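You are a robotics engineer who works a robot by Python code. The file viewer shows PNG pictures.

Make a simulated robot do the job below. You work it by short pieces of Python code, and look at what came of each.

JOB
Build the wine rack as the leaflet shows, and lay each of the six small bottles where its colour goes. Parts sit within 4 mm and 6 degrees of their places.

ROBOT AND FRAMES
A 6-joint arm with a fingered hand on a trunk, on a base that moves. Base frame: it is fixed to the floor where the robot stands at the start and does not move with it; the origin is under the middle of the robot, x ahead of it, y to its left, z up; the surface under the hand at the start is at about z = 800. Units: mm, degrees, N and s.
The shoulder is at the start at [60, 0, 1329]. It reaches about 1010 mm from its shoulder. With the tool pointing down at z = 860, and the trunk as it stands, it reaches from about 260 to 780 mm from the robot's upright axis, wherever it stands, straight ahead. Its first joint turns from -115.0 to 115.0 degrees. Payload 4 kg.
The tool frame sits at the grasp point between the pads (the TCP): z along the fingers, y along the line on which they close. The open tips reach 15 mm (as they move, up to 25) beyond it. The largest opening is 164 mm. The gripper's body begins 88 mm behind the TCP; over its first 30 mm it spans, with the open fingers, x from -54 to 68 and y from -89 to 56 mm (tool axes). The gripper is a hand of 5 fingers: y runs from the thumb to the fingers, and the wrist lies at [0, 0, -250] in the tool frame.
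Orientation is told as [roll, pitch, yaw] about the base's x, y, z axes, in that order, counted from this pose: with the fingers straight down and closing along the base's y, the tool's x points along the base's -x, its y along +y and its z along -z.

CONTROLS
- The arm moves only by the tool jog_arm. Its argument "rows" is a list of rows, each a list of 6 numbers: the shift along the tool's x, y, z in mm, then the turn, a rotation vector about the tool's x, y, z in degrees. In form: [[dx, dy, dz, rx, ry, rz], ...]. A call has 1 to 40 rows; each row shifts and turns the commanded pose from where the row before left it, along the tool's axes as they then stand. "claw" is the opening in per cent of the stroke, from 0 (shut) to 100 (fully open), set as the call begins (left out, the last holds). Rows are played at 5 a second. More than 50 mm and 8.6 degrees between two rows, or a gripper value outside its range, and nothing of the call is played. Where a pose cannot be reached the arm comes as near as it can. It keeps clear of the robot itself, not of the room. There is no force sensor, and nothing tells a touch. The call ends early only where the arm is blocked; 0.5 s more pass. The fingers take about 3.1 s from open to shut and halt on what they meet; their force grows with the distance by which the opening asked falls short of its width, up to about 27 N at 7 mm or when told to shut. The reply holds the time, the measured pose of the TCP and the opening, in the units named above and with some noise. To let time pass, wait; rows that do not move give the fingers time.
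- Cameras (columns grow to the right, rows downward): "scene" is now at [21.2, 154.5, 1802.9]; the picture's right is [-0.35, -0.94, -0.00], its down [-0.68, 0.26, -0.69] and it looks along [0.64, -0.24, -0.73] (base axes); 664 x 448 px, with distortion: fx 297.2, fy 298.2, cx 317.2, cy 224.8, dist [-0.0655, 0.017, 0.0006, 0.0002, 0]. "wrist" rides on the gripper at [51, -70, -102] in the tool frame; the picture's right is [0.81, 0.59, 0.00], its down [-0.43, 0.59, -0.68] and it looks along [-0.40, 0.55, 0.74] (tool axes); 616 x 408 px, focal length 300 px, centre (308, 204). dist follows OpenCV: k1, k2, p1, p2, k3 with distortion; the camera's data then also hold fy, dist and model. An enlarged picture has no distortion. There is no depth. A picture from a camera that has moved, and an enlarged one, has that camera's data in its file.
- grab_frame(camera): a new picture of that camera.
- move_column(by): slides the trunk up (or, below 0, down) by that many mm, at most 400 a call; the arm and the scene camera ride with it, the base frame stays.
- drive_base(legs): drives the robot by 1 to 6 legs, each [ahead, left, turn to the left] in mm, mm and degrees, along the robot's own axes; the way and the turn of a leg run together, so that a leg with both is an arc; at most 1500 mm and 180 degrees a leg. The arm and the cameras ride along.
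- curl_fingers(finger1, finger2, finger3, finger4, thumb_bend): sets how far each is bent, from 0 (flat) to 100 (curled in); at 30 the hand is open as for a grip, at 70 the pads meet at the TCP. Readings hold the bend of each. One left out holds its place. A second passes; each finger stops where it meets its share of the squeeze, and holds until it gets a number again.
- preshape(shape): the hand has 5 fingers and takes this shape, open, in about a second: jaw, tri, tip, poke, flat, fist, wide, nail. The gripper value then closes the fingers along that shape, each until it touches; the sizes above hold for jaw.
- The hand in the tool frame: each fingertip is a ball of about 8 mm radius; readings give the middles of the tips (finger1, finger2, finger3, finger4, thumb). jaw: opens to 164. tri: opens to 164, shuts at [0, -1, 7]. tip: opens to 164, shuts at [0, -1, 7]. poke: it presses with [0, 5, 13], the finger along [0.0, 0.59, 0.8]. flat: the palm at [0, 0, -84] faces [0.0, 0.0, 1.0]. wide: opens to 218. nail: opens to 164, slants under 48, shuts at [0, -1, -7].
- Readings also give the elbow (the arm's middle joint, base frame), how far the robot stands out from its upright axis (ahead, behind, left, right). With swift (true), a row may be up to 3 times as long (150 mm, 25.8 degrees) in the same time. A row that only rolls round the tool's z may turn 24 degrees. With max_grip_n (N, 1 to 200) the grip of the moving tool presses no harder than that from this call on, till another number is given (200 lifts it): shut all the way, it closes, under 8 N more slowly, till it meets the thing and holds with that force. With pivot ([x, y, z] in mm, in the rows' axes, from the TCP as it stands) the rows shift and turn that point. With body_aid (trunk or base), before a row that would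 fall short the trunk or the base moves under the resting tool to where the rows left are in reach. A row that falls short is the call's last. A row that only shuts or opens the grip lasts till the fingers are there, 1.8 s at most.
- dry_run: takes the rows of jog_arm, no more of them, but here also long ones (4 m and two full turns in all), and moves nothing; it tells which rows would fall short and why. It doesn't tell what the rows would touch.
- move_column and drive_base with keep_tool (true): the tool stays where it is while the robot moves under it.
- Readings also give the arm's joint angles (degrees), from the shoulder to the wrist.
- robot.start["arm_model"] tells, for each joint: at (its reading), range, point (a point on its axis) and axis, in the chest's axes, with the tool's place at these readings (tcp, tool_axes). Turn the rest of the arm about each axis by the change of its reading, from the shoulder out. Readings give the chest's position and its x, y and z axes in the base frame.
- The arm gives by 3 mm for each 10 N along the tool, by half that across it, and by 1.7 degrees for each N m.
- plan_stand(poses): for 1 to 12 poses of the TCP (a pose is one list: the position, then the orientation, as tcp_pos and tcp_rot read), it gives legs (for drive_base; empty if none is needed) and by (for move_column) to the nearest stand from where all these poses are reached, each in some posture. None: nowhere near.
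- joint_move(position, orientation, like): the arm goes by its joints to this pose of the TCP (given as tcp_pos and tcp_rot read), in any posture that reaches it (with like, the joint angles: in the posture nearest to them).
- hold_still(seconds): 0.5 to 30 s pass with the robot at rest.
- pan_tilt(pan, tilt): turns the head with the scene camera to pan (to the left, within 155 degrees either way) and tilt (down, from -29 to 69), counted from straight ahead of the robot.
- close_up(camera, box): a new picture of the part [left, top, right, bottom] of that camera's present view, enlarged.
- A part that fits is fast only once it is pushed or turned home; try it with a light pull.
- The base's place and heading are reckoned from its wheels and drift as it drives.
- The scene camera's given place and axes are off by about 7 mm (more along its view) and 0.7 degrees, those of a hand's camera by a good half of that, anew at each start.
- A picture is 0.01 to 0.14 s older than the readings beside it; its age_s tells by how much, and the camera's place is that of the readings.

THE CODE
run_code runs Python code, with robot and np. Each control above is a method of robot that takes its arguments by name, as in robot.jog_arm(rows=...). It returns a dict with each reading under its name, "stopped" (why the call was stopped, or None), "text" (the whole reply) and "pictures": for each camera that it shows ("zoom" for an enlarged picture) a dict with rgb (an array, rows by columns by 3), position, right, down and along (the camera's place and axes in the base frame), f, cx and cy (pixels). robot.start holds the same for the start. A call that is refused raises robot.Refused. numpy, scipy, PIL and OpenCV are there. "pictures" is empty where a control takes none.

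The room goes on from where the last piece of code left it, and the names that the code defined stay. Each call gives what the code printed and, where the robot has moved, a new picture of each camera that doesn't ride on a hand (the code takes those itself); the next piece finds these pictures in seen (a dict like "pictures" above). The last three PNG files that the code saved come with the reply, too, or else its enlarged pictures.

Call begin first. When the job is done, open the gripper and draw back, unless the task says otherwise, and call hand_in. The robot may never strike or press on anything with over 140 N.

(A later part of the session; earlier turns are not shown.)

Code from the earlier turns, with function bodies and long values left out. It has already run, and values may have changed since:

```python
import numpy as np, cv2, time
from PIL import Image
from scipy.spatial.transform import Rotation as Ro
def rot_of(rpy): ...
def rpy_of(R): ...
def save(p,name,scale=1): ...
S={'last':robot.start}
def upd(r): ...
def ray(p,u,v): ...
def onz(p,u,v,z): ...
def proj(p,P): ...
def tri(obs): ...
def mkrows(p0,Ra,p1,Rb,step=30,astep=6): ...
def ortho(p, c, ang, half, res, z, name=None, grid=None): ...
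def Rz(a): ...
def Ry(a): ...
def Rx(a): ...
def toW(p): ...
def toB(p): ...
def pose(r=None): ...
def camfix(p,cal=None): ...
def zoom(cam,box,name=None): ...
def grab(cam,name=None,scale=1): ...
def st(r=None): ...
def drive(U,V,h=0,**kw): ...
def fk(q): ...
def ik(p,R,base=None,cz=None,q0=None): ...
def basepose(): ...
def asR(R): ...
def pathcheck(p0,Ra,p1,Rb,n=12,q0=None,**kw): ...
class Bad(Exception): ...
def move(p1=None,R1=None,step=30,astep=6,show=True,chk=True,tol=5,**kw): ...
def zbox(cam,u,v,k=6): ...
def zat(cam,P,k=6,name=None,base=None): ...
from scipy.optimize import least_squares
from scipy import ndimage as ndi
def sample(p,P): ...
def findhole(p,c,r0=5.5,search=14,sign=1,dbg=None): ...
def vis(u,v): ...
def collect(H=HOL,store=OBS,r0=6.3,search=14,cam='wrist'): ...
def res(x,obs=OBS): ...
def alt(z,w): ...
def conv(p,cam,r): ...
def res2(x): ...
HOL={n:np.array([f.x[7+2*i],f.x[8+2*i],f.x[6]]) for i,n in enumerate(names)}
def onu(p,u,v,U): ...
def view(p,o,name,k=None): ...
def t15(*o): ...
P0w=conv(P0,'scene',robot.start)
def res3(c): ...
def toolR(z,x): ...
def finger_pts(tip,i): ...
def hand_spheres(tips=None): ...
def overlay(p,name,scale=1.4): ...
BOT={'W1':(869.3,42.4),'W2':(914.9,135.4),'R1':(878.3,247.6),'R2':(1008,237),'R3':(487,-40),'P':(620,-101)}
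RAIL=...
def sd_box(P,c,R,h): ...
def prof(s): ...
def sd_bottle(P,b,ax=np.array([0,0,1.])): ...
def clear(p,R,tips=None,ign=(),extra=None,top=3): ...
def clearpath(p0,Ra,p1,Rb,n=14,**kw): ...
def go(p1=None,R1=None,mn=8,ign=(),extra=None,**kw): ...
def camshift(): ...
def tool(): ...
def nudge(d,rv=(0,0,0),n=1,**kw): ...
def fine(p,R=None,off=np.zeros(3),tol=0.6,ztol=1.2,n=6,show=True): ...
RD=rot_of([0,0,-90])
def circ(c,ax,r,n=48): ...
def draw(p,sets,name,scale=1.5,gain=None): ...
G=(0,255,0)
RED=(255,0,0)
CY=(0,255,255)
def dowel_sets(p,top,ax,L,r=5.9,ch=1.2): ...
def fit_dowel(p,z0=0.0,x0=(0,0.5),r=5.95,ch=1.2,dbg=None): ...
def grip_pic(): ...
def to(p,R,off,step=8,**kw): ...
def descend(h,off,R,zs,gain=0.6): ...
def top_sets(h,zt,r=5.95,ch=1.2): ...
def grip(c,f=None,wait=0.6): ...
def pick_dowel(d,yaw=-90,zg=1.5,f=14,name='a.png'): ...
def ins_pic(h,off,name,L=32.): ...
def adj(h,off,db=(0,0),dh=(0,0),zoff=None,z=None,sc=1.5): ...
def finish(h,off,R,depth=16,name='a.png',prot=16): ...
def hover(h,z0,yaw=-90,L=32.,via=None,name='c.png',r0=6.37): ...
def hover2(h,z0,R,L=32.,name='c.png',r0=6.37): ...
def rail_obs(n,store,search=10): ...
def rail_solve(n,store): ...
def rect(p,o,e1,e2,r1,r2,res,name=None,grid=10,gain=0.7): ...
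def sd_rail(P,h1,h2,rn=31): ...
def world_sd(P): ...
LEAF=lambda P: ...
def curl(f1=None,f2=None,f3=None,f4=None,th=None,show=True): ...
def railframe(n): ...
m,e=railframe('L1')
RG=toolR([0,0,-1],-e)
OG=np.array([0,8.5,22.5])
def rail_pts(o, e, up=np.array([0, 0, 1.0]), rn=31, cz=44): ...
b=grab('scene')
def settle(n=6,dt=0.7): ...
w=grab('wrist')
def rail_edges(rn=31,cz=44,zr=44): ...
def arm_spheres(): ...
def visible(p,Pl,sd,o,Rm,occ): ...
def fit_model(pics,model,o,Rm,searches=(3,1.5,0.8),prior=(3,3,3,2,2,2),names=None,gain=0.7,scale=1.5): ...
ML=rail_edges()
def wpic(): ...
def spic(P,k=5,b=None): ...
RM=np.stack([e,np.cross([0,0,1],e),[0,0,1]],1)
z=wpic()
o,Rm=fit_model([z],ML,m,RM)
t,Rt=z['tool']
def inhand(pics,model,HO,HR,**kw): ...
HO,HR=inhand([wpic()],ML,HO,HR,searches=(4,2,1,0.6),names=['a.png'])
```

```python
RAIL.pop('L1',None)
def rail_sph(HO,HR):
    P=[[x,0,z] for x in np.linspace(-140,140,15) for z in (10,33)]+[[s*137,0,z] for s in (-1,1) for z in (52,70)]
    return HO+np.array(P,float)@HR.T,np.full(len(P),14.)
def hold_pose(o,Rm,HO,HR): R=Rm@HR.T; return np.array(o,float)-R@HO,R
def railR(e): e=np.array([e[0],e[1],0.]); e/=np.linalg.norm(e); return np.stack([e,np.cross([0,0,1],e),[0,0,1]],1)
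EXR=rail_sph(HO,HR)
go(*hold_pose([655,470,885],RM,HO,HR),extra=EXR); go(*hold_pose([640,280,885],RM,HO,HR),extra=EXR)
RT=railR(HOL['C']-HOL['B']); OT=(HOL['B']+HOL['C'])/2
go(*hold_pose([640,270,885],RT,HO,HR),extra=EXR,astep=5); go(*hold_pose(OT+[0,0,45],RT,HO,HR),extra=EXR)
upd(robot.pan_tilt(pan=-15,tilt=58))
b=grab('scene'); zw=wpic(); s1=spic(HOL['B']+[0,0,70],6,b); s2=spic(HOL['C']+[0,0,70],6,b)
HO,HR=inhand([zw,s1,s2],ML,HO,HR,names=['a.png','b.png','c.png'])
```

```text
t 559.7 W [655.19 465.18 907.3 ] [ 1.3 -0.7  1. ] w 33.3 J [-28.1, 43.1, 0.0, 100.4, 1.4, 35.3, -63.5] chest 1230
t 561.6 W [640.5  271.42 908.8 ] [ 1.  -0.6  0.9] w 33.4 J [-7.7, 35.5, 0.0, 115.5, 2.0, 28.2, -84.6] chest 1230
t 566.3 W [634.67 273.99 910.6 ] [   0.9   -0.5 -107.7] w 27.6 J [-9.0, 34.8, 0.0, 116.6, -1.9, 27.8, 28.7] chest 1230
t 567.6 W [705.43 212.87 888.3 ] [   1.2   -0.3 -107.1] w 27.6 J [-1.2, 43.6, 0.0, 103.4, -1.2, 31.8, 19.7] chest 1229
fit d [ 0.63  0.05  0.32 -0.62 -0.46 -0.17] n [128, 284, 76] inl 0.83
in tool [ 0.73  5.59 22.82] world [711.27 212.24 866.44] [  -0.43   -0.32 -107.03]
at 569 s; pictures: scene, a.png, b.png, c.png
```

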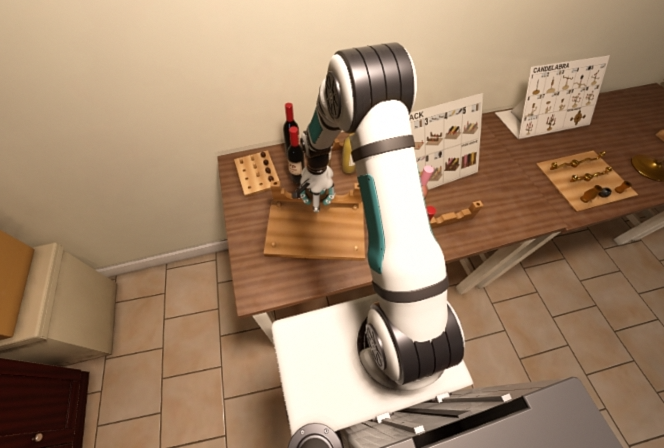

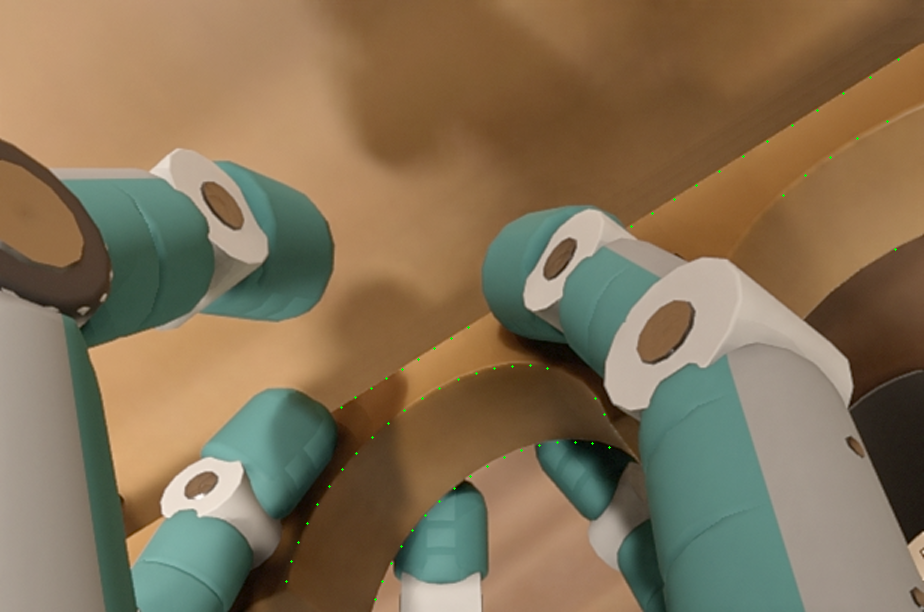

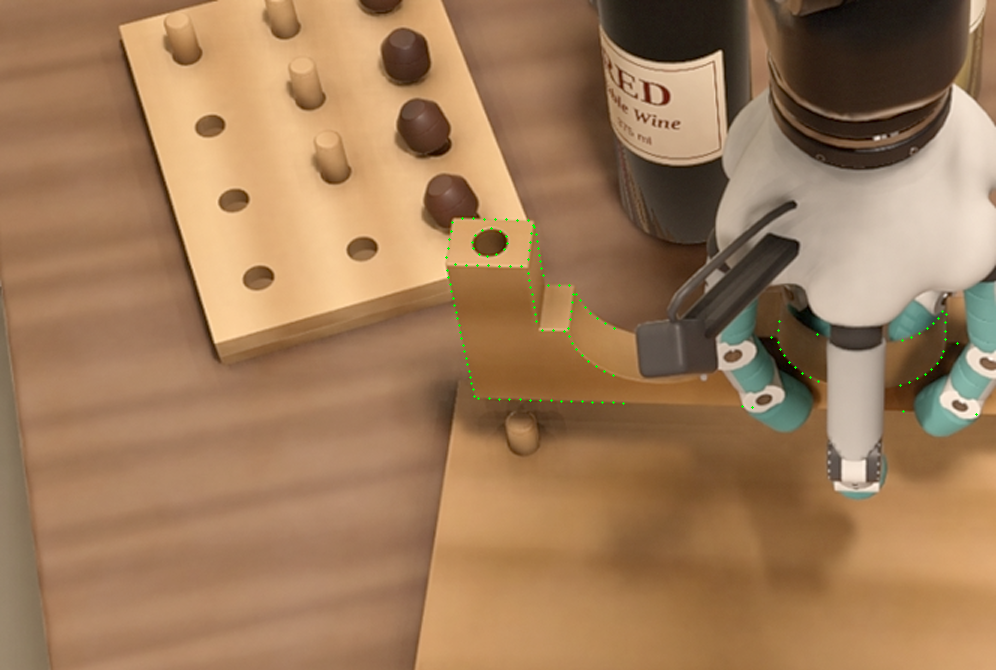

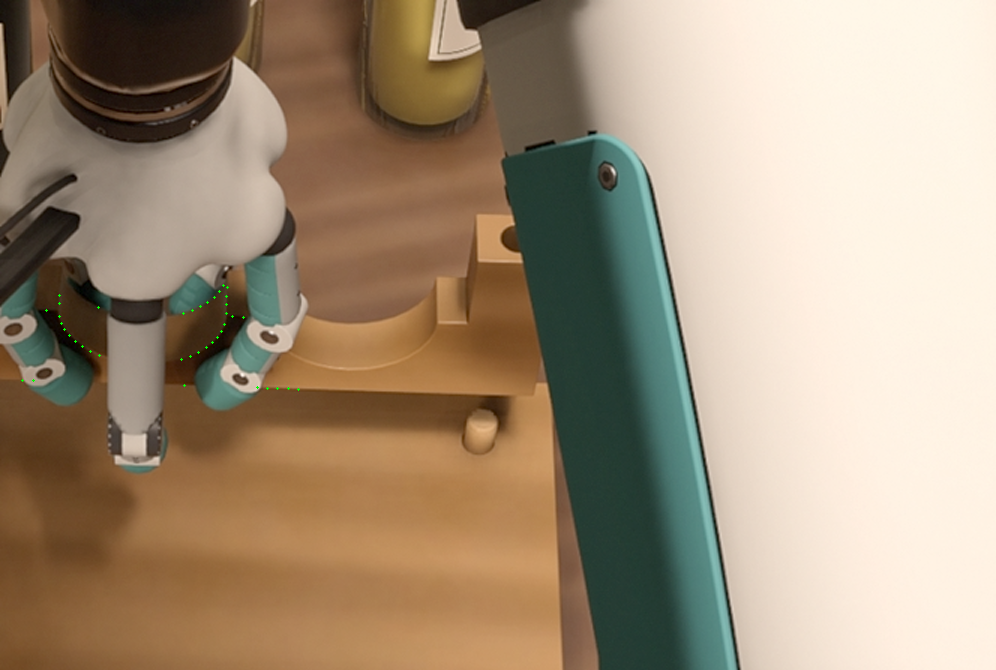

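```python
def arm_spheres():
    r=S['last']; t,R=pose(); C,rad=hand_spheres(); rad=np.where(rad==45,36,rad); C=t+C@R.T; w=t-250*R[:,2]; el=toW(r['elbow']); b=basepose(); sh=np.array([b[0],b[1],r['chest position'][2]])+Rz(b[2])@np.array([59.2,0.6,0])
    ex=[(w+(el-w)*s,42+12*s) for s in np.linspace(0,1,14)]+[(el+(sh-el)*s,56) for s in np.linspace(0,1,14)]
    return np.vstack([C,[x[0] for x in ex]]),np.concatenate([rad,[x[1] for x in ex]])
def crop(p,P,hw=60,hh=60):
    u,v=proj(p,P)[0]; q=dict(p); l,t=max(0,int(u-hw)),max(0,int(v-hh)); q['rgb']=p['rgb'][t:t+2*hh,l:l+2*hw]; q['cx']-=l; q['cy']-=t; return q
def ends_pic(s1,s2,H1,H2,o,Rm,model,name):
    ims=[]
    for s,H in ((s1,H1),(s2,H2)):
        q=crop(s,H+[0,0,18],50,45); Pl,_,sd=model
        draw(q,[((o+Pl@Rm.T)[visible(s,Pl,sd,o,Rm,None)],G),(circ(H+[0,0,16],[0,0,1],4.75,20),RED),(circ(H,[0,0,1],6.37,24),CY)],'/tmp/t.png',5,0.7); ims.append(np.array(Image.open('/tmp/t.png')))
    hh=min(i.shape[0] for i in ims); save(np.hstack([i[:hh] for i in ims]),name)
def rail_to(o,Rm,HO,HR,step=6,**kw):
    R=Rm@HR.T; return to(o,R,HO,step=step,**kw)
def rail_look(H1,H2,model,HO,HR,name='a.png',**kw):
    upd(robot.hold_still(seconds=0.5)); b=grab('scene'); zw=wpic(); s1=spic(H1+[0,0,50],6,b); s2=spic(H2+[0,0,50],6,b)
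    HO,HR=inhand([zw,s1,s2],model,HO,HR,searches=(2,1,0.6),**kw); t,Rt=zw['tool']; o,Rm=t+Rt@HO,Rt@HR
    E=[o+s*135*Rm[:,0] for s in (-1,1)]; 
    if np.linalg.norm(E[0]-H1)>np.linalg.norm(E[1]-H1): E=E[::-1]
    print('ends-holes',E[0]-H1,E[1]-H2); ends_pic(s1,s2,H1,H2,o,Rm,model,name); S['rl']=(zw,s1,s2,E)
    return HO,HR
rail_to(OT+[0,0,24],RT,HO,HR,n=3)
HO,HR=rail_look(HOL['B'],HOL['C'],ML,HO,HR)
```

```text
fine 1 at [710.74 213.79 844.66] err [-0.42 -0.3  -0.34] rot [   1.7    -0.03 -107.13]
fit d [-0.57  0.33 -1.1   0.69  0.34  0.21] n [131, 268, 121] inl 0.83
in tool [ 1.3   5.88 23.92] world [711.21 214.24 843.6 ] [   0.63    0.33 -106.87]
ends-holes [-0.52  0.2  23.4 ] [ 0.64  0.09 21.82]
at 571 s; pictures: scene, t.png, a.png
```

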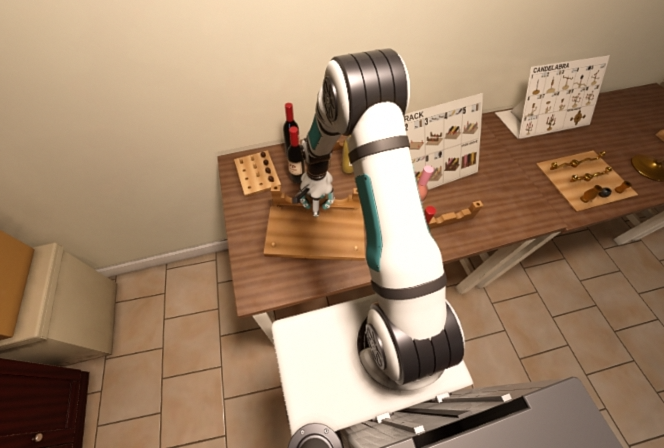

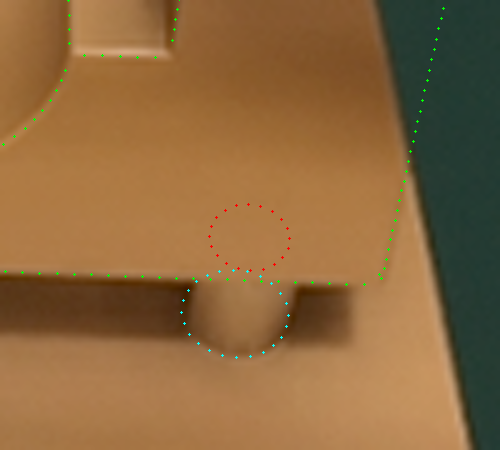

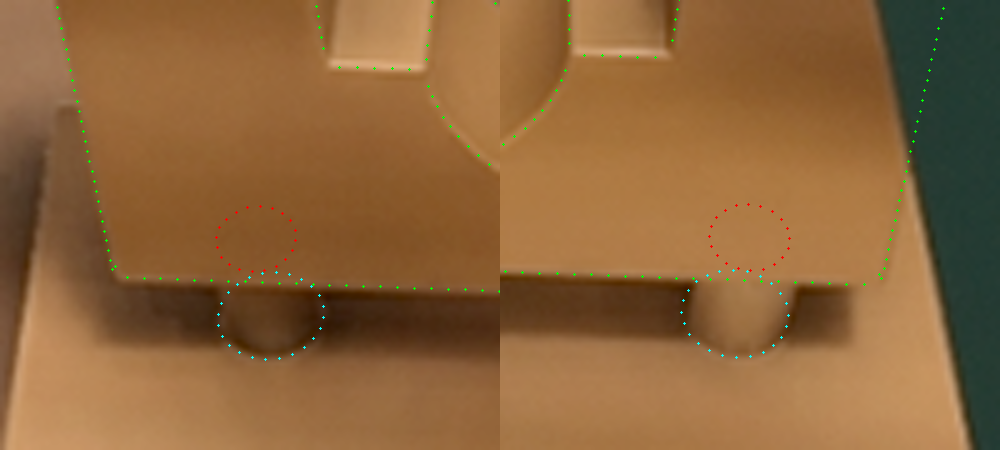

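```python
HO=np.array([1.1,5.7,23.4]); HR=Ro.from_matrix(HR).as_matrix()
t,Rt=tool(); Rcur=Rt
fine(OT+[0,0,19.5],None,HO,n=3,tol=0.6)
descend(OT,HO,None,[16,13,10],0.5)
HO2,HR2=rail_look(HOL['B'],HOL['C'],ML,HO,HR)
```

```text
fine 3 at [711.77 213.67 840.87] err [ 0.62 -0.42  0.38] rot [   1.65   -0.04 -107.05]
  dz 16 bottom-hole [-0.62  1.53 15.83] w 27.6
  dz 13 bottom-hole [-0.73  0.17 12.93] w 27.6
  dz 10 bottom-hole [-0.59 -0.13  9.16] w 27.6
fit d [-0.07 -0.55  1.25 -0.8  -0.32 -0.33] n [119, 274, 123] inl 0.82
in tool [ 1.16  5.17 22.14] world [710.16 214.22 831.72] [  -0.33   -0.03 -107.19]
ends-holes [-0.87 -0.03 10.65] [-1.11  0.29 10.8 ]
at 575 s; pictures: scene, t.png, a.png
```

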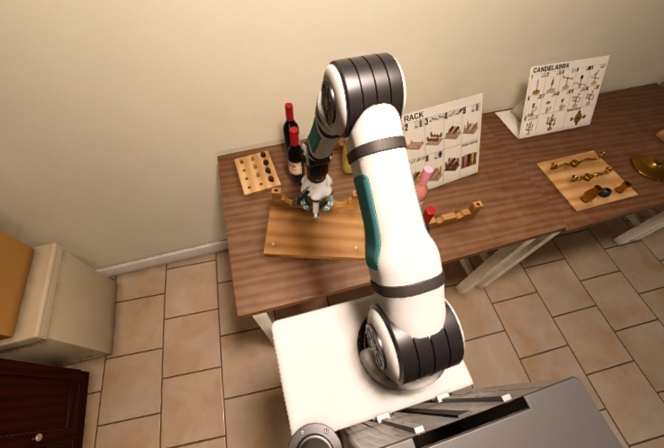

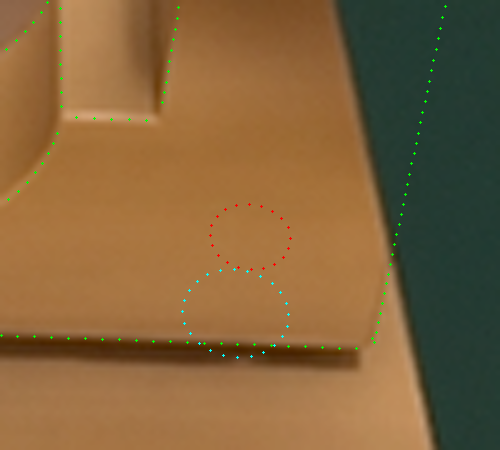

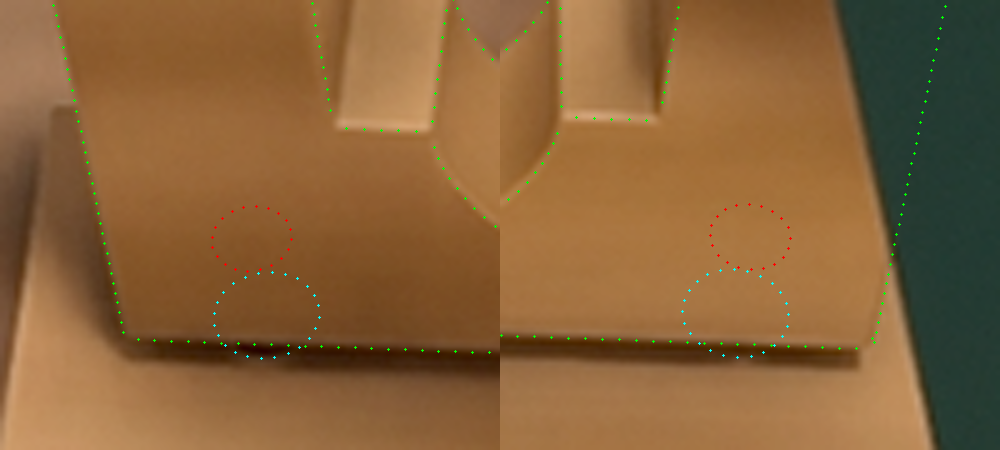

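```python
_draw=draw
def draw(p,sets,name,scale=1.5,gain=None):
    im=p['rgb'].astype(np.float32)
    if gain: im=255*(im/255)**gain
    im=cv2.resize(im.astype(np.uint8),None,fx=scale,fy=scale,interpolation=cv2.INTER_CUBIC)
    for P,col in sets:
        if len(P)==0: continue
        for u,v in proj(p,P)*scale:
            if abs(u)<5000 and abs(v)<5000: cv2.circle(im,(int(u),int(v)),1,col,-1)
    if name: save(im,name)
    return im
def ends_pic(s1,s2,H1,H2,o,Rm,model,name):
    ims=[]
    for s,H in ((s1,H1),(s2,H2)):
        q=crop(s,H+[0,0,18],50,45); Pl,_,sd=model
        ims.append(draw(q,[((o+Pl@Rm.T)[visible(s,Pl,sd,o,Rm,None)],G),(circ(H+[0,0,16],[0,0,1],4.75,20),RED),(circ(H,[0,0,1],6.37,24),CY)],None,4,0.7))
    hh=min(i.shape[0] for i in ims); save(np.hstack([i[:hh] for i in ims]),name)
HO=np.array([1.1,5.4,22.8])
descend(OT,HO,None,[6,2.5,0,-1.5],0.3)
curl(52,53,53,52,50,show=False); settle(); curl(44,50,50,44,50,show=False); settle()
nudge([0,0,20],n=5); nudge([0,0,90],n=4); st()
RAIL['L1']=[HOL['B']+[0,0,81],HOL['C']+[0,0,81]]
b=grab('scene'); s1=spic(HOL['B']+[0,0,50],6,b); s2=spic(HOL['C']+[0,0,50],6,b); zw=wpic()
o,Rm=fit_model([zw,s1,s2],ML,OT,RT); print(o,Ro.from_matrix(Rm).as_euler('xyz',degrees=True)); ends_pic(s1,s2,HOL['B'],HOL['C'],o,Rm,ML,'a.png')
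```

```text
dz 6 bottom-hole [-0.41 -0.31  5.58] w 27.5
  dz 2.5 bottom-hole [-0.35  0.42  2.87] w 27.4
  dz 0 bottom-hole [ 0.26 -0.1   2.68] w 27.4
  dz -1.5 bottom-hole [ 0.69  0.12 -0.12] w 26.6
bend [49.0, 53.0, 53.0, 48.0, 50.0] [[46.2, -18.8, 11.6], [23.7, 33.7, 12.2], [-22.5, 32.3, 11.8], [-45.2, -20.6, 12.1], [0.2, -49.4, 6.9]]
bend [46.0, 50.0, 50.0, 44.0, 50.0] [[50.3, -21.4, 10.9], [28.9, 40.2, 7.1], [-29.3, 39.9, 6.7], [-55.2, -22.0, 11.2], [0.2, -49.4, 6.9]]
t 586.3 W [704.45 214.51 950.  ] [   1.7   -0.1 -107.1] w 43.8 J [-1.3, 36.1, 0.0, 105.4, -0.8, 36.8, 19.4] chest 1230
fit d [ 0.14  1.65  0.43 -0.07  0.1   0.07] n [314, 509, 415] inl 0.68
[712.69 213.47 821.43] [  -0.07    0.1  -107.04]
at 586 s; pictures: scene, a.png
```

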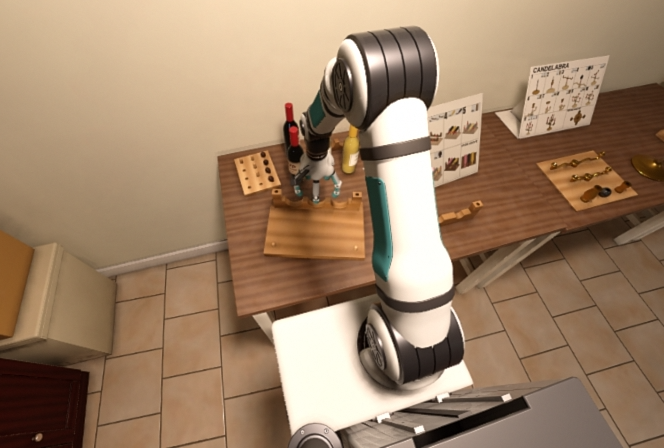

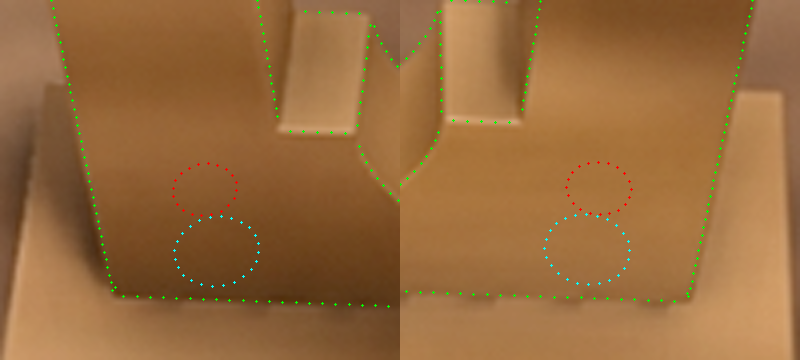

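```python
go([640,230,1000],RD,show=False); go([600,200,1130],RD,show=False); upd(robot.preshape(shape='tri')); grip(100,25,1.0)
RO={}; VV=[]
for i,(p,o) in enumerate([([520,-30,1130],[0,0,-110]),([520,-170,1130],[0,0,-60]),([560,-260,1130],[0,0,10])]):
    go(p,o); rail_obs('S1',RO,16); VV.append(grab('wrist','abc'[i]+'.png',1.5))
```

```text
t 594.2 W [ 519.92  -27.   1127.8 ] [  -0.3   -0.1 -109.9] w 163.4 J [33.7, 3.5, 0.0, 121.7, -0.3, 54.9, -13.3] chest 1230
   S1 0 [544.97 -41.04 881.  ] 6.46 0.9833333333333333
   S1 1 [ 545.95 -309.87  881.  ] 6.4 0.95
t 597.6 W [ 519.03 -169.42 1132.9 ] [  0.3  -0.1 -60.5] w 163.4 J [47.6, 16.3, 0.0, 104.7, 0.3, 58.8, -76.9] chest 1230
   S1 0 [546.09 -41.56 881.  ] 6.46 0.9333333333333333
   S1 1 [ 547.38 -312.05  881.  ] 6.49 1.0
t 600.9 W [ 559.74 -262.65 1128.6 ] [-0.2  0.4 10.5] w 163.4 J [50.5, 31.2, 0.0, 83.2, -0.4, 65.5, -150.3] chest 1230
   S1 0 [545.81 -42.55 881.  ] 6.4 0.95
at 601 s; pictures: scene, a.png, b.png, c.png
```

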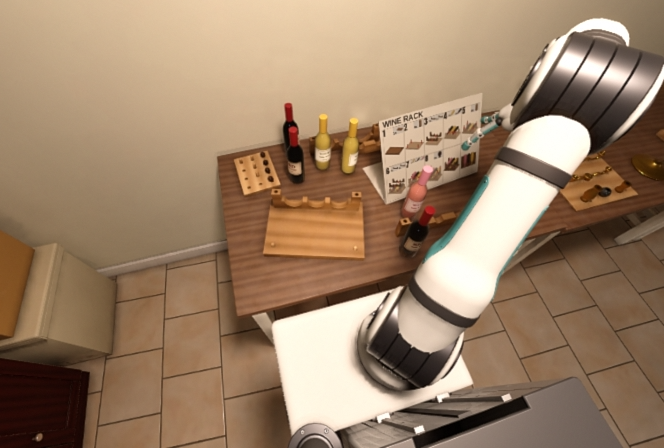

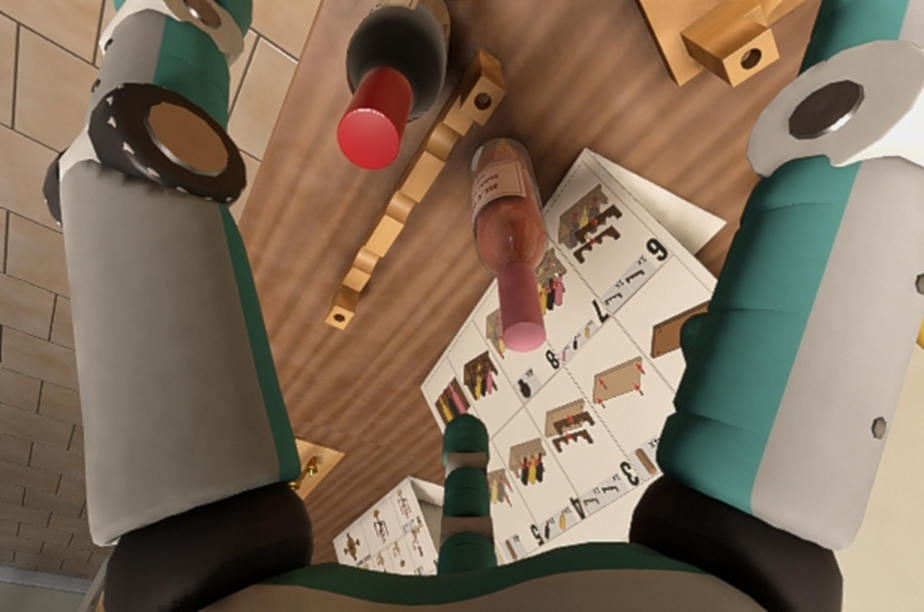

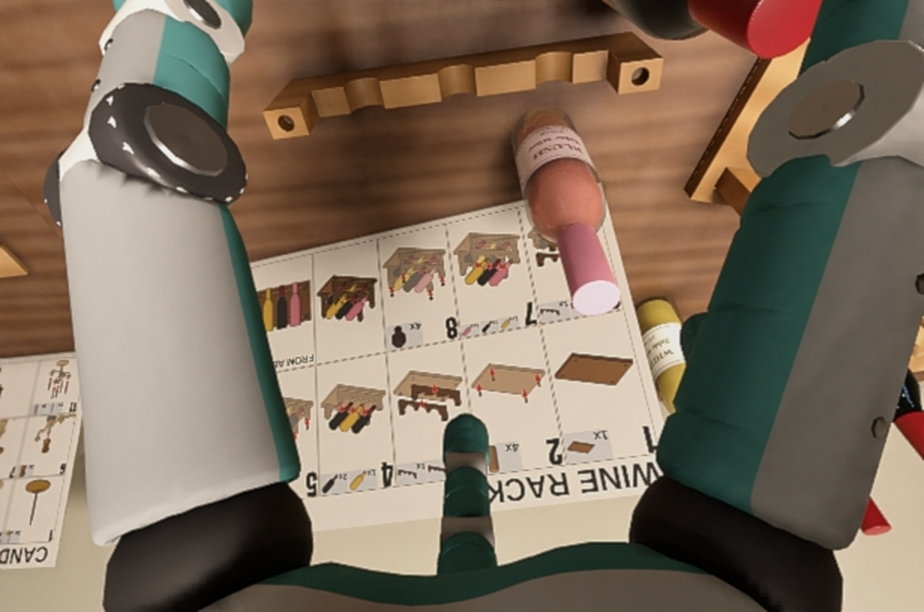

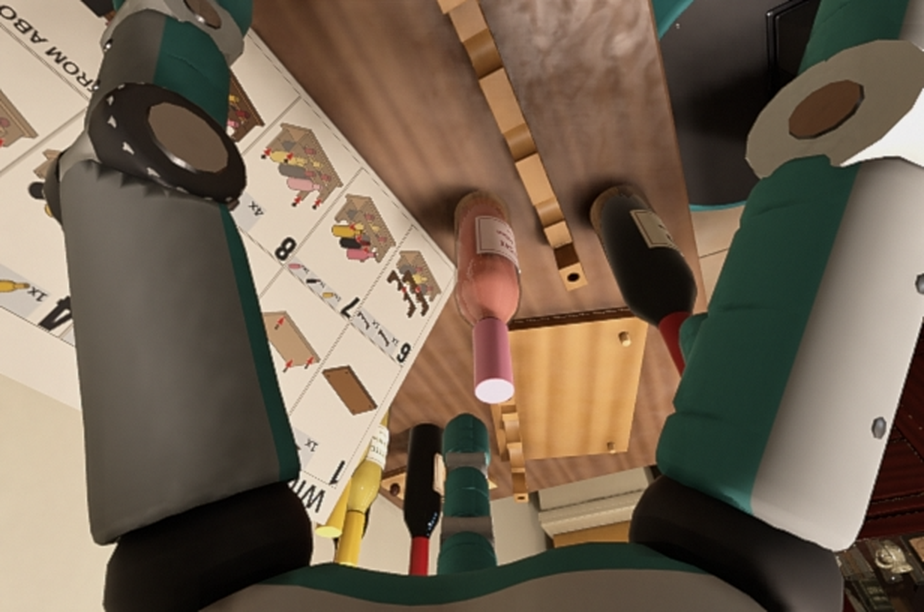

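```python
rail_solve('S1',RO); a_,b_,c_=VV
print('P',t15((a_,524,337),(b_,596,297),(c_,494,390)))
print('R3',onz(a_,368/1.5,140/1.5,1037),t15((a_,368,140),(b_,780,18)))
print('leaf bl',t15((a_,586,149),(b_,600,183)),'br',onz(a_,421/1.5,388/1.5,801),'tl',t15((c_,326,524),(b_,690,497)))
print('edge',onz(a_,300/1.5,60/1.5,800),onz(c_,680/1.5,150/1.5,800))
sc=grab('scene'); print('tl',tri([(c_,326/1.5,524/1.5),(sc,380,121)]), 'tr',tri([(sc,482,94),(P0w,484,190)]))
RAIL['S1']=[np.array([545.6,-41.7,881.]),np.array([546.6,-311.2,881.])]
m,e=railframe('S1'); nn=np.cross([0,0,1],e)
rect(b_,[m[0],m[1],0]+nn*10.8,e,[0,0,1],(-160,160),(790,895),0.3,'b.png')
```

```text
S1 0 [545.85 -41.36 879.82] [0.61 0.6  0.15]
S1 1 [ 547.31 -312.8   878.57] [0.84 0.84]
P (array([ 615.02, -102.38, 1037.41]), [0.6557049511705717, 0.7467164774058322, 0.2898750466067962])
R3 [ 478.97  -43.2  1037.  ] (array([ 479.57,  -43.48, 1036.71]), [0.5969056122425279, 0.5969056122424339])
leaf bl (array([673.56, -41.34, 799.22]), [0.7042759301686196, 0.7042759301687872]) br [ 729.24 -461.32  801.  ] tl (array([ 823.61,  -15.25, 1064.54]), [4.791250420474689, 4.791250420474721])
edge [ 410.3  -120.77  800.  ] [409.63 -82.41 800.  ]
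tl (array([ 816.41,  -23.86, 1065.42]), [1.8181019098353512, 1.8181019098349316]) tr (array([ 867.73, -426.83, 1072.95]), [4.427023363655623, 4.427023363655264])
at 601 s; pictures: b.png
```

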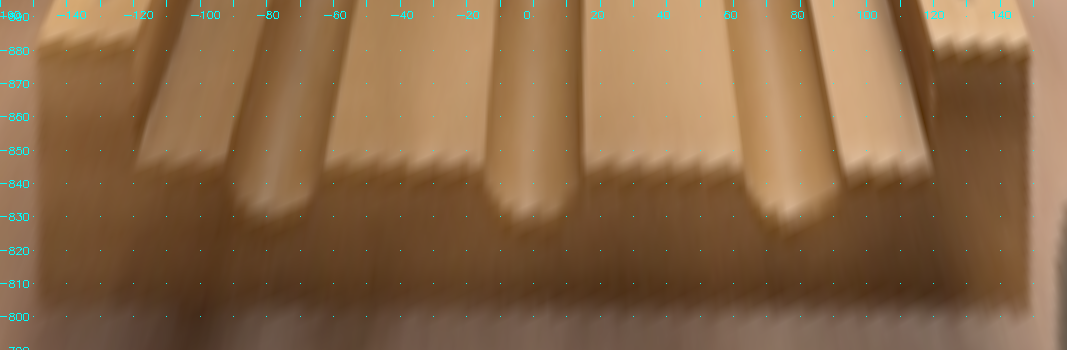

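```python
BOT['P']=(615,-102.4); BOT['R3']=(479.3,-43.4)
LO=np.array([701.4,-251.3,800]); LR=Rz(7.5)
def LEAF(P):
    Q=(P-LO)@LR; n=np.array([-267,0,146.]); n/=np.linalg.norm(n)
    d=np.stack([Q@n-2,np.abs(Q[:,1])-214,Q[:,2]-270,Q[:,0]-190],1)
    return np.where(d.max(1)>0,np.maximum(d.max(1),0.85*np.linalg.norm(np.maximum(d,0),axis=1)),d.max(1))
MS=rail_edges(14.5)
TR=[[67,-22,7],[28,40,7],[-28,40,7],[-66,-21,7],[0,-48,6]]
RG=toolR([0,0,-1],e); print(rpy_of(RG))
for sh in (0,15,25,39):
    OG=np.array([sh,7.5,32.]); p=m-RG@OG
    print(sh,clear(p,RG,TR,ign=('table',),top=4),clearpath(p,RG,p+[0,0,280],RG,tips=TR,ign=('table','S1')),ik(p,RG)[1],ik(p+[0,0,280],RG))
```

```text
[  0.     0.   -89.79]
0 [(-4.2, 'P'), (9.7, 'S1'), (27.5, 'R3'), (97.5, 'leaflet')] [(-4.2, 'P'), (27.5, 'R3'), (107.1, 'leaflet')] 46.23289579294128 (array([ 46.26,  20.82,   0.  , 101.66,   0.  ,  57.53, -46.06]), np.float64(23.473063510970753))
15 [(9.1, 'P'), (9.7, 'S1'), (40.8, 'R3'), (99.1, 'leaflet')] [(9.1, 'P'), (40.8, 'R3'), (108.7, 'leaflet')] 48.52749447525116 (array([ 47.37,  22.39,   0.  ,  99.36,   0.  ,  58.25, -47.18]), np.float64(22.7540030262565))
25 [(9.7, 'S1'), (18.5, 'P'), (49.9, 'R3'), (100.3, 'leaflet')] [(18.5, 'P'), (49.9, 'R3'), (109.8, 'leaflet')] 50.10983724217772 (array([ 48.09,  23.46,   0.  ,  97.78,   0.  ,  58.75, -47.89]), np.float64(22.24565072230766))
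39 [(9.7, 'S1'), (31.9, 'P'), (63.0, 'R3'), (101.8, 'leaflet')] [(31.9, 'P'), (63.0, 'R3'), (111.4, 'leaflet')] 49.54132809941391 (array([ 49.07,  25.  ,   0.  ,  95.5 ,   0.  ,  59.51, -48.87]), np.float64(21.49337105045808))
at 601 s; pictures: none, as the robot has not moved
```

```python
OG=np.array([25,7.5,32.]); RM=railR(e)
go(m-RG@OG+[0,0,290],RG,show=False); upd(robot.preshape(shape='jaw')); grip(48,25,1.0); curl(42,50,50,42,50,show=False); settle()
fine(m+[0,0,290],RG,OG,tol=1.5,ztol=3,n=2)
go(m-RG@OG+[0,0,160],RG,step=20); fine(m+[0,0,160],RG,OG,tol=1.5,ztol=3,n=2); go(m-RG@OG+[0,0,60],RG,step=20); upd(robot.hold_still(seconds=0.5))
o,Rm=fit_model([wpic()],MS,m,RM,prior=(3,3,0.3,0.1,0.1,1),names=['a.png']); print(o,m)
```

```text
bend [42.0, 50.0, 50.0, 42.0, 50.0] [[61.5, -19.7, 6.7], [28.1, 39.0, 6.6], [-29.3, 40.1, 5.2], [-62.3, -19.9, 5.6], [0.2, -48.7, 7.1]]
fine 1 at [ 545.8  -177.69 1089.95] err [-0.3  -1.24 -0.05] rot [ -0.11  -0.18 -89.95]
t 613.6 W [ 537.65 -198.7   992.6 ] [ -0.2  -0.2 -89.9] w 53.4 J [48.1, 33.1, 0.0, 102.3, -0.2, 44.5, -47.5] chest 1230
fine 1 at [ 546.92 -177.15  960.47] err [ 0.82 -0.7   0.47] rot [ -0.17  -0.21 -89.95]
t 615.9 W [ 537.11 -202.04  891.1 ] [  0.4   0.4 -90. ] w 53.4 J [48.6, 45.1, 0.0, 100.0, 1.0, 34.9, -49.0] chest 1230
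fit d [ 0.83  1.27  0.14  0.01  0.33 -0.02] n [286] inl 0.9
[ 544.83 -175.63  800.14] [ 546.1  -176.45  800.  ]
at 616 s; pictures: scene, a.png
```

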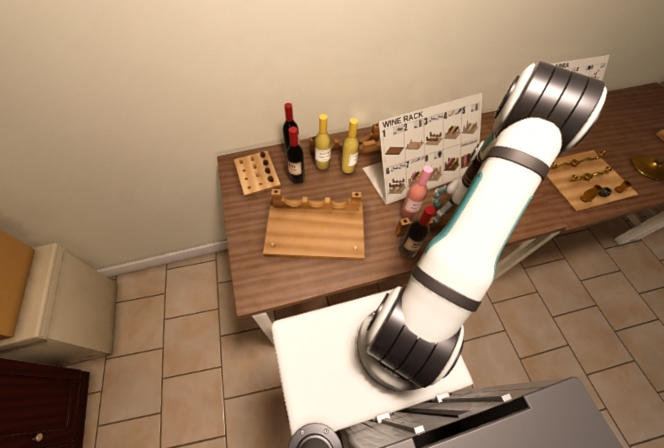

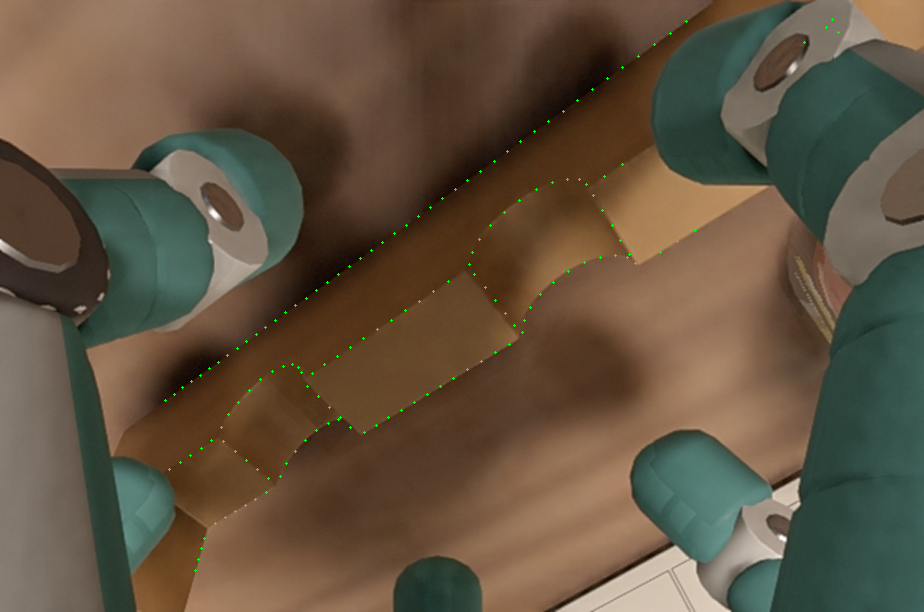

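```python
m=np.array([545.2,-175.9,800.]); OG=np.array([25,7.0,31.])
to(m+[0,0,20],RG,OG,tol=1,n=2); to(m,RG,OG,step=5,tol=0.7,ztol=1,n=4)
curl(53,55,55,53,show=False); settle(); curl(68,68,68,68,show=False); settle()
t,Rt=tool(); HO,HR=Rt.T@(m-t),Rt.T@RM
nudge([0,0,16],n=8); nudge([0,0,14],n=2); upd(robot.hold_still(seconds=1))
HO,HR=inhand([wpic()],MS,HO,HR,searches=(4,2,1,0.6),names=['a.png'])
```

```text
fine 2 at [ 544.91 -175.    820.52] err [-0.29  0.9   0.52] rot [ -0.29   0.09 -89.53]
fine 4 at [ 543.14 -174.91  800.43] err [-2.06  0.99  0.43] rot [ -0.09   0.1  -89.54]
bend [53.0, 55.0, 55.0, 53.0, 50.0] [[41.8, -13.0, 6.3], [23.0, 32.4, 6.7], [-22.9, 30.5, 5.6], [-40.9, -13.0, 6.8], [0.2, -48.7, 7.1]]
bend [59.0, 58.0, 58.0, 58.0, 50.0] [[25.6, -10.1, 13.2], [15.5, 23.4, 13.0], [-16.8, 22.1, 13.3], [-26.3, -10.0, 12.9], [0.2, -42.0, 2.0]]
fit d [-0.98  1.25 -1.01  0.56  0.43  0.36] n [129] inl 0.89
in tool [23.41  6.61 34.4 ] world [ 544.31 -175.5   826.86] [ 0.62  0.43 90.65]
at 632 s; pictures: scene, a.png
```

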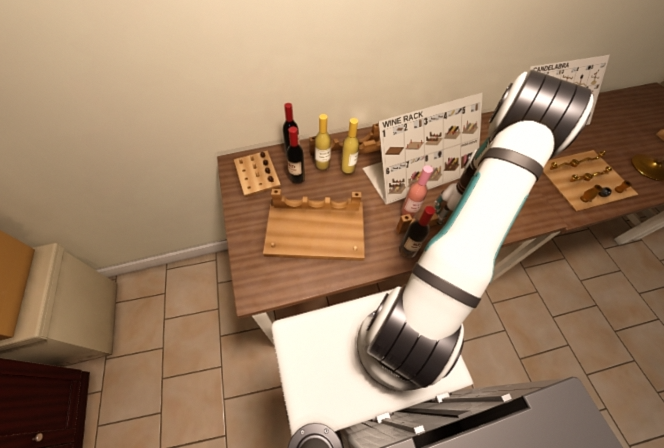

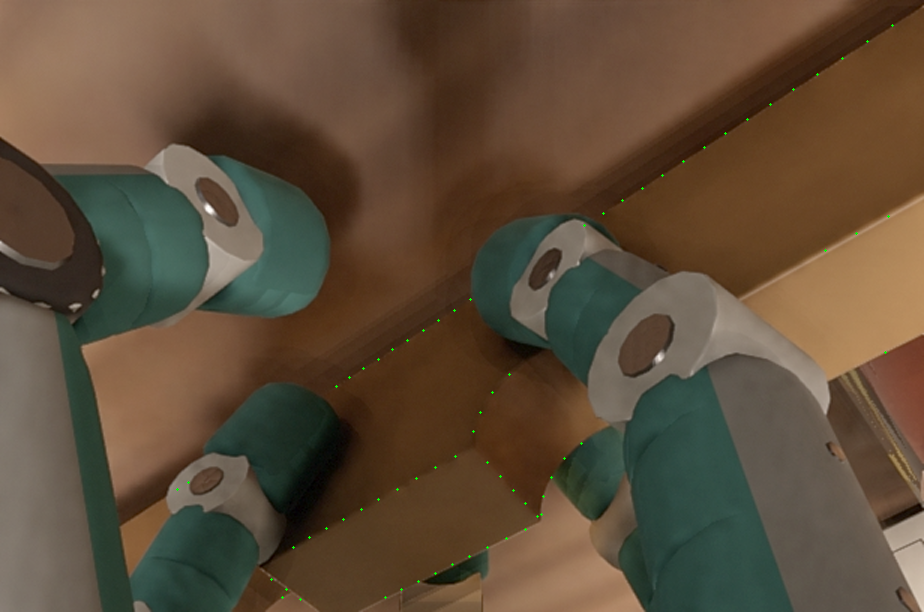

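```python
RAIL.pop('S1',None); EXR=rail_sph(HO,HR)
for zz in (900,990,1080):
    go(*hold_pose([545.5,-176,zz],RM,HO,HR),extra=EXR,step=15,show=False); fine([545.5,-176,zz],RM@HR.T,HO,tol=2,ztol=4,n=1)
RT=railR(HOL['A']-HOL['D']); OT=(HOL['A']+HOL['D'])/2
go(*hold_pose([590,30,1085],RM,HO,HR),extra=EXR,step=25); go(*hold_pose([590,255,1080],RT,HO,HR),extra=EXR,step=25); go(*hold_pose(OT+[0,0,120],RT,HO,HR),extra=EXR,step=20);  go(*hold_pose(OT+[0,0,45],RT,HO,HR),extra=EXR,step=15)
upd(robot.pan_tilt(pan=-15,tilt=64))
b=grab('scene'); zw=wpic(); s1=spic(HOL['A']+[0,0,70],6,b); s2=spic(HOL['D']+[0,0,70],6,b)
HO,HR=inhand([zw,s1,s2],MS,HO,HR,names=[None,'b.png','c.png'],scale=1)
```

```text
fine 1 at [ 547.08 -175.15  899.87] err [ 1.58  0.85 -0.13] rot [  0.34   0.43 -90.03]
fine 1 at [ 545.72 -175.96  989.31] err [ 0.22  0.04 -0.69] rot [  0.56   0.7  -90.09]
fine 1 at [ 546.89 -175.48 1081.16] err [1.39 0.52 1.16] rot [  0.81   0.52 -89.81]
t 641.2 W [ 581.36    6.17 1117.4 ] [  0.8   0.4 -89.8] w 27.1 J [26.5, 9.4, 0.0, 116.2, 1.1, 53.9, -26.9] chest 1230
t 643.7 W [ 576.79  235.09 1114.6 ] [   0.3    0.2 -107.3] w 27.3 J [-4.3, 2.8, 0.0, 124.6, 0.1, 52.0, 22.0] chest 1231
t 645.9 W [546.34 238.87 976.5 ] [   0.7    0.7 -107.4] w 27.3 J [-5.2, 15.9, 0.0, 134.5, 1.2, 28.6, 22.0] chest 1231
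t 647.6 W [542.3  243.28 901.7 ] [   0.7    0.7 -107.4] w 26.8 J [-5.9, 28.1, 0.0, 133.6, 1.8, 17.4, 21.9] chest 1231
fit d [ 0.1   0.89  0.46 -0.36  2.13 -0.13] n [125, 283, 167] inl 0.86
in tool [23.52  5.73 33.93] world [555.63 264.9  867.37] [-0.44  1.9  72.67]
at 649 s; pictures: scene, b.png, c.png
```

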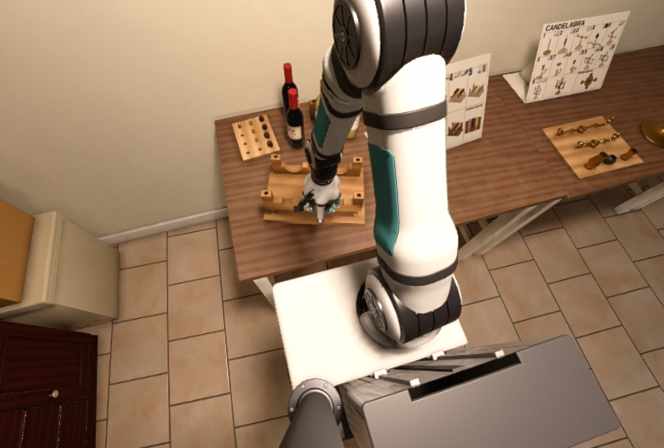

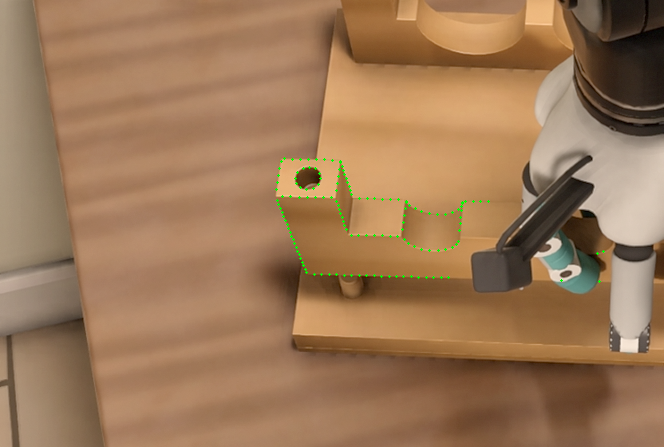

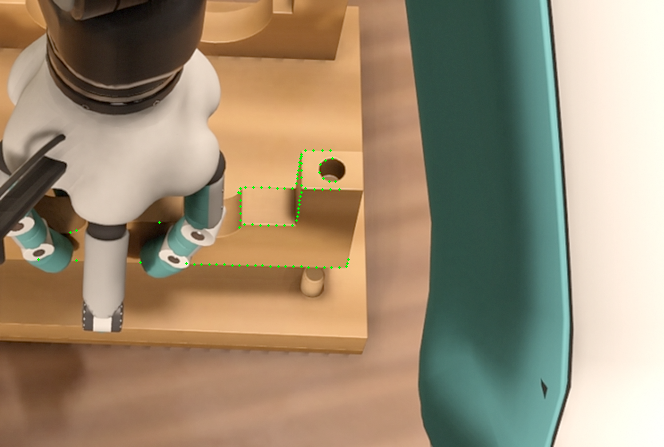

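```python
rail_to(OT+[0,0,26],RT,HO,HR,n=2,tol=0.8)
HO,HR=rail_look(HOL['A'],HOL['D'],MS,HO,HR)
```

```text
fine 1 at [558.18 261.43 846.23] err [-0.03  0.3  -0.77] rot [   0.12    2.68 -107.44]
fit d [ 0.38 -0.57  0.8  -0.01  0.13  0.14] n [58, 297, 164] inl 0.81
in tool [23.93  6.3  33.15] world [558.92 261.6  847.03] [ 0.08  0.09 72.75]
ends-holes [ 0.91  0.36 25.82] [ 0.5   0.58 26.25]
at 651 s; pictures: scene, a.png
```

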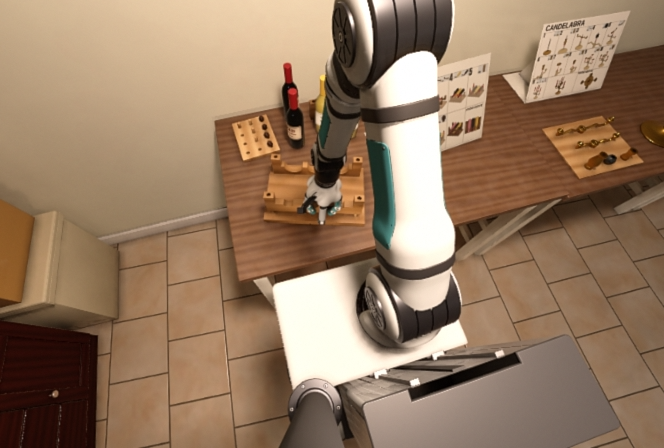

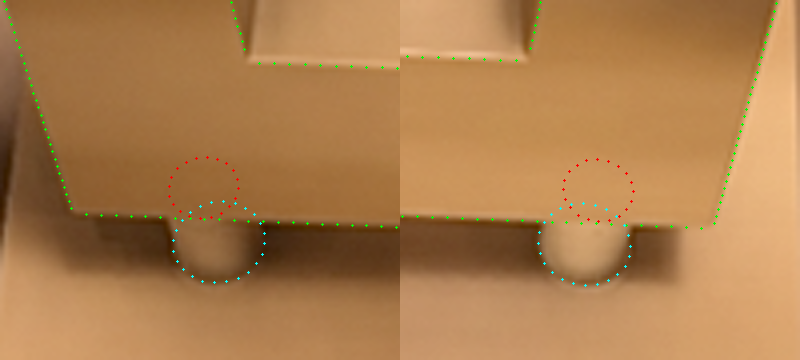

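```python
OT2=OT+[0,0.3,0]
fine(OT2+[0,0,19.5],None,HO,n=3,tol=0.6)
descend(OT2,HO,None,[16,13,10],0.5)
HO2,HR2=rail_look(HOL['A'],HOL['D'],MS,HO,HR)
```

```text
fine 3 at [558.6  260.59 839.83] err [ 0.39 -0.84 -0.67] rot [   0.12    2.72 -107.44]
  dz 16 bottom-hole [ 1.1  -0.62 15.67] w 26.7
  dz 13 bottom-hole [-0.54  1.93 14.06] w 26.7
  dz 10 bottom-hole [ 0.65 -0.54  9.24] w 26.7
fit d [ 1.17  0.26 -0.72  0.16 -0.06  0.17] n [102, 299, 148] inl 0.85
in tool [25.06  6.04 33.92] world [558.89 262.1  829.51] [ 0.2   0.04 72.9 ]
ends-holes [0.53 0.98 8.42] [0.83 0.97 8.62]
at 655 s; pictures: scene, a.png
```

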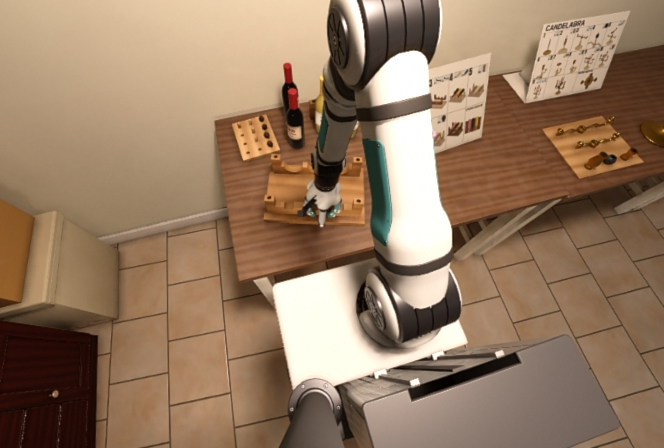

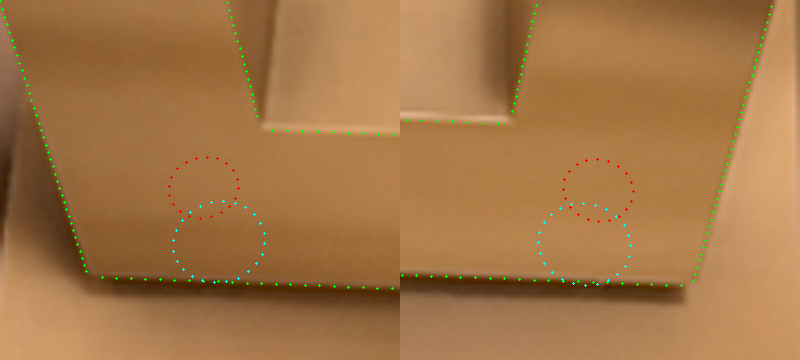

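```python
HO=(HO+HO2)/2
descend(OT2,HO,None,[5,2,-0.5,-2],0.3)
curl(52,53,53,52,50,show=False); settle(); curl(44,50,50,44,50,show=False); settle()
nudge([0,0,20],n=5); nudge([0,0,110],n=5); st()
RAIL['S1']=[HOL['A']+[0,0,81],HOL['D']+[0,0,81]]
upd(robot.preshape(shape='tri')); grip(100,25,1.0)
RA={};RB={}
for p,o in [([590,340,985],[0,0,-50]),([590,370,985],[0,0,-130]),([700,330,985],[0,0,-70]),([730,330,985],[0,0,20]),([640,240,1000],[0,0,-110]),([660,140,985],[0,0,-110]),([640,120,985],[0,0,-30]),([540,150,985],[0,0,-40]),([560,170,985],[0,0,-170])]:
    try: go(p,o,show=False); rail_obs('S1',RA,6); rail_obs('L1',RB,6)
    except Bad as ex: print(ex)
rail_solve('S1',RA); rail_solve('L1',RB); print(HOL)
```

```text
dz 5 bottom-hole [-0.14 -0.27  5.11] w 26.7
  dz 2 bottom-hole [0.48 0.57 1.85] w 26.7
  dz -0.5 bottom-hole [-0.19  0.36  1.51] w 26.6
  dz -2 bottom-hole [ 0.5  -0.57 -0.14] w 26.5
bend [52.0, 53.0, 53.0, 52.0, 50.0] [[42.5, -14.4, 6.8], [25.4, 33.3, 6.9], [-25.8, 35.4, 6.9], [-41.9, -14.2, 6.2], [0.5, -48.2, 5.9]]
bend [44.0, 50.0, 50.0, 44.0, 50.0] [[58.0, -19.0, 5.5], [28.2, 38.9, 6.9], [-29.3, 40.4, 6.5], [-58.3, -19.8, 6.5], [0.5, -48.2, 5.9]]
t 665.5 W [543.6  238.59 978.9 ] [  -0.2    2.7 -107.5] w 50.8 J [-3.9, 15.2, 0.0, 134.9, 5.4, 29.1, 16.9] chest 1230
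   S1 0 [597.78 389.29 901.99] 6.36 0.9583333333333334
   L1 0 [750.99 341.97 901.99] 6.4 0.8916666666666667
   S1 0 [598.23 389.45 901.99] 6.38 1.0
   L1 0 [752.97 341.28 901.99] 6.72 0.8166666666666667
   L1 0 [752.2  343.14 901.99] 6.41 0.9333333333333333
   L1 1 [672.24  82.96 901.99] 6.43 0.9
   L1 1 [672.5   82.88 901.99] 6.44 0.8833333333333333
   L1 1 [672.89  84.9  901.99] 6.46 0.8583333333333333
   S1 1 [518.9  130.63 901.99] 6.47 0.7
   L1 1 [672.67  83.1  901.99] 6.43 0.9583333333333334
   S1 1 [518.55 131.32 901.99] 6.38 0.8083333333333333
S1 0 [598.16 389.37 901.55] [0.15 0.15]
S1 1 [518.69 130.9  901.84] [0.37 0.37]
L1 0 [751.86 342.   902.52] [0.94 0.87 0.78]
L1 1 [671.87  84.05 903.17] [0.19 0.34 0.88 0.82]
{'A': array([598.05, 390.16, 820.99]), 'B': array([750.92, 343.23, 820.99]), 'C': array([671.39,  84.96, 820.99]), 'D': array([518.37, 132.09, 820.99])}
at 705 s; pictures: scene, 1261_zoom.png, 1264_zoom.png, 1268_zoom.png
```

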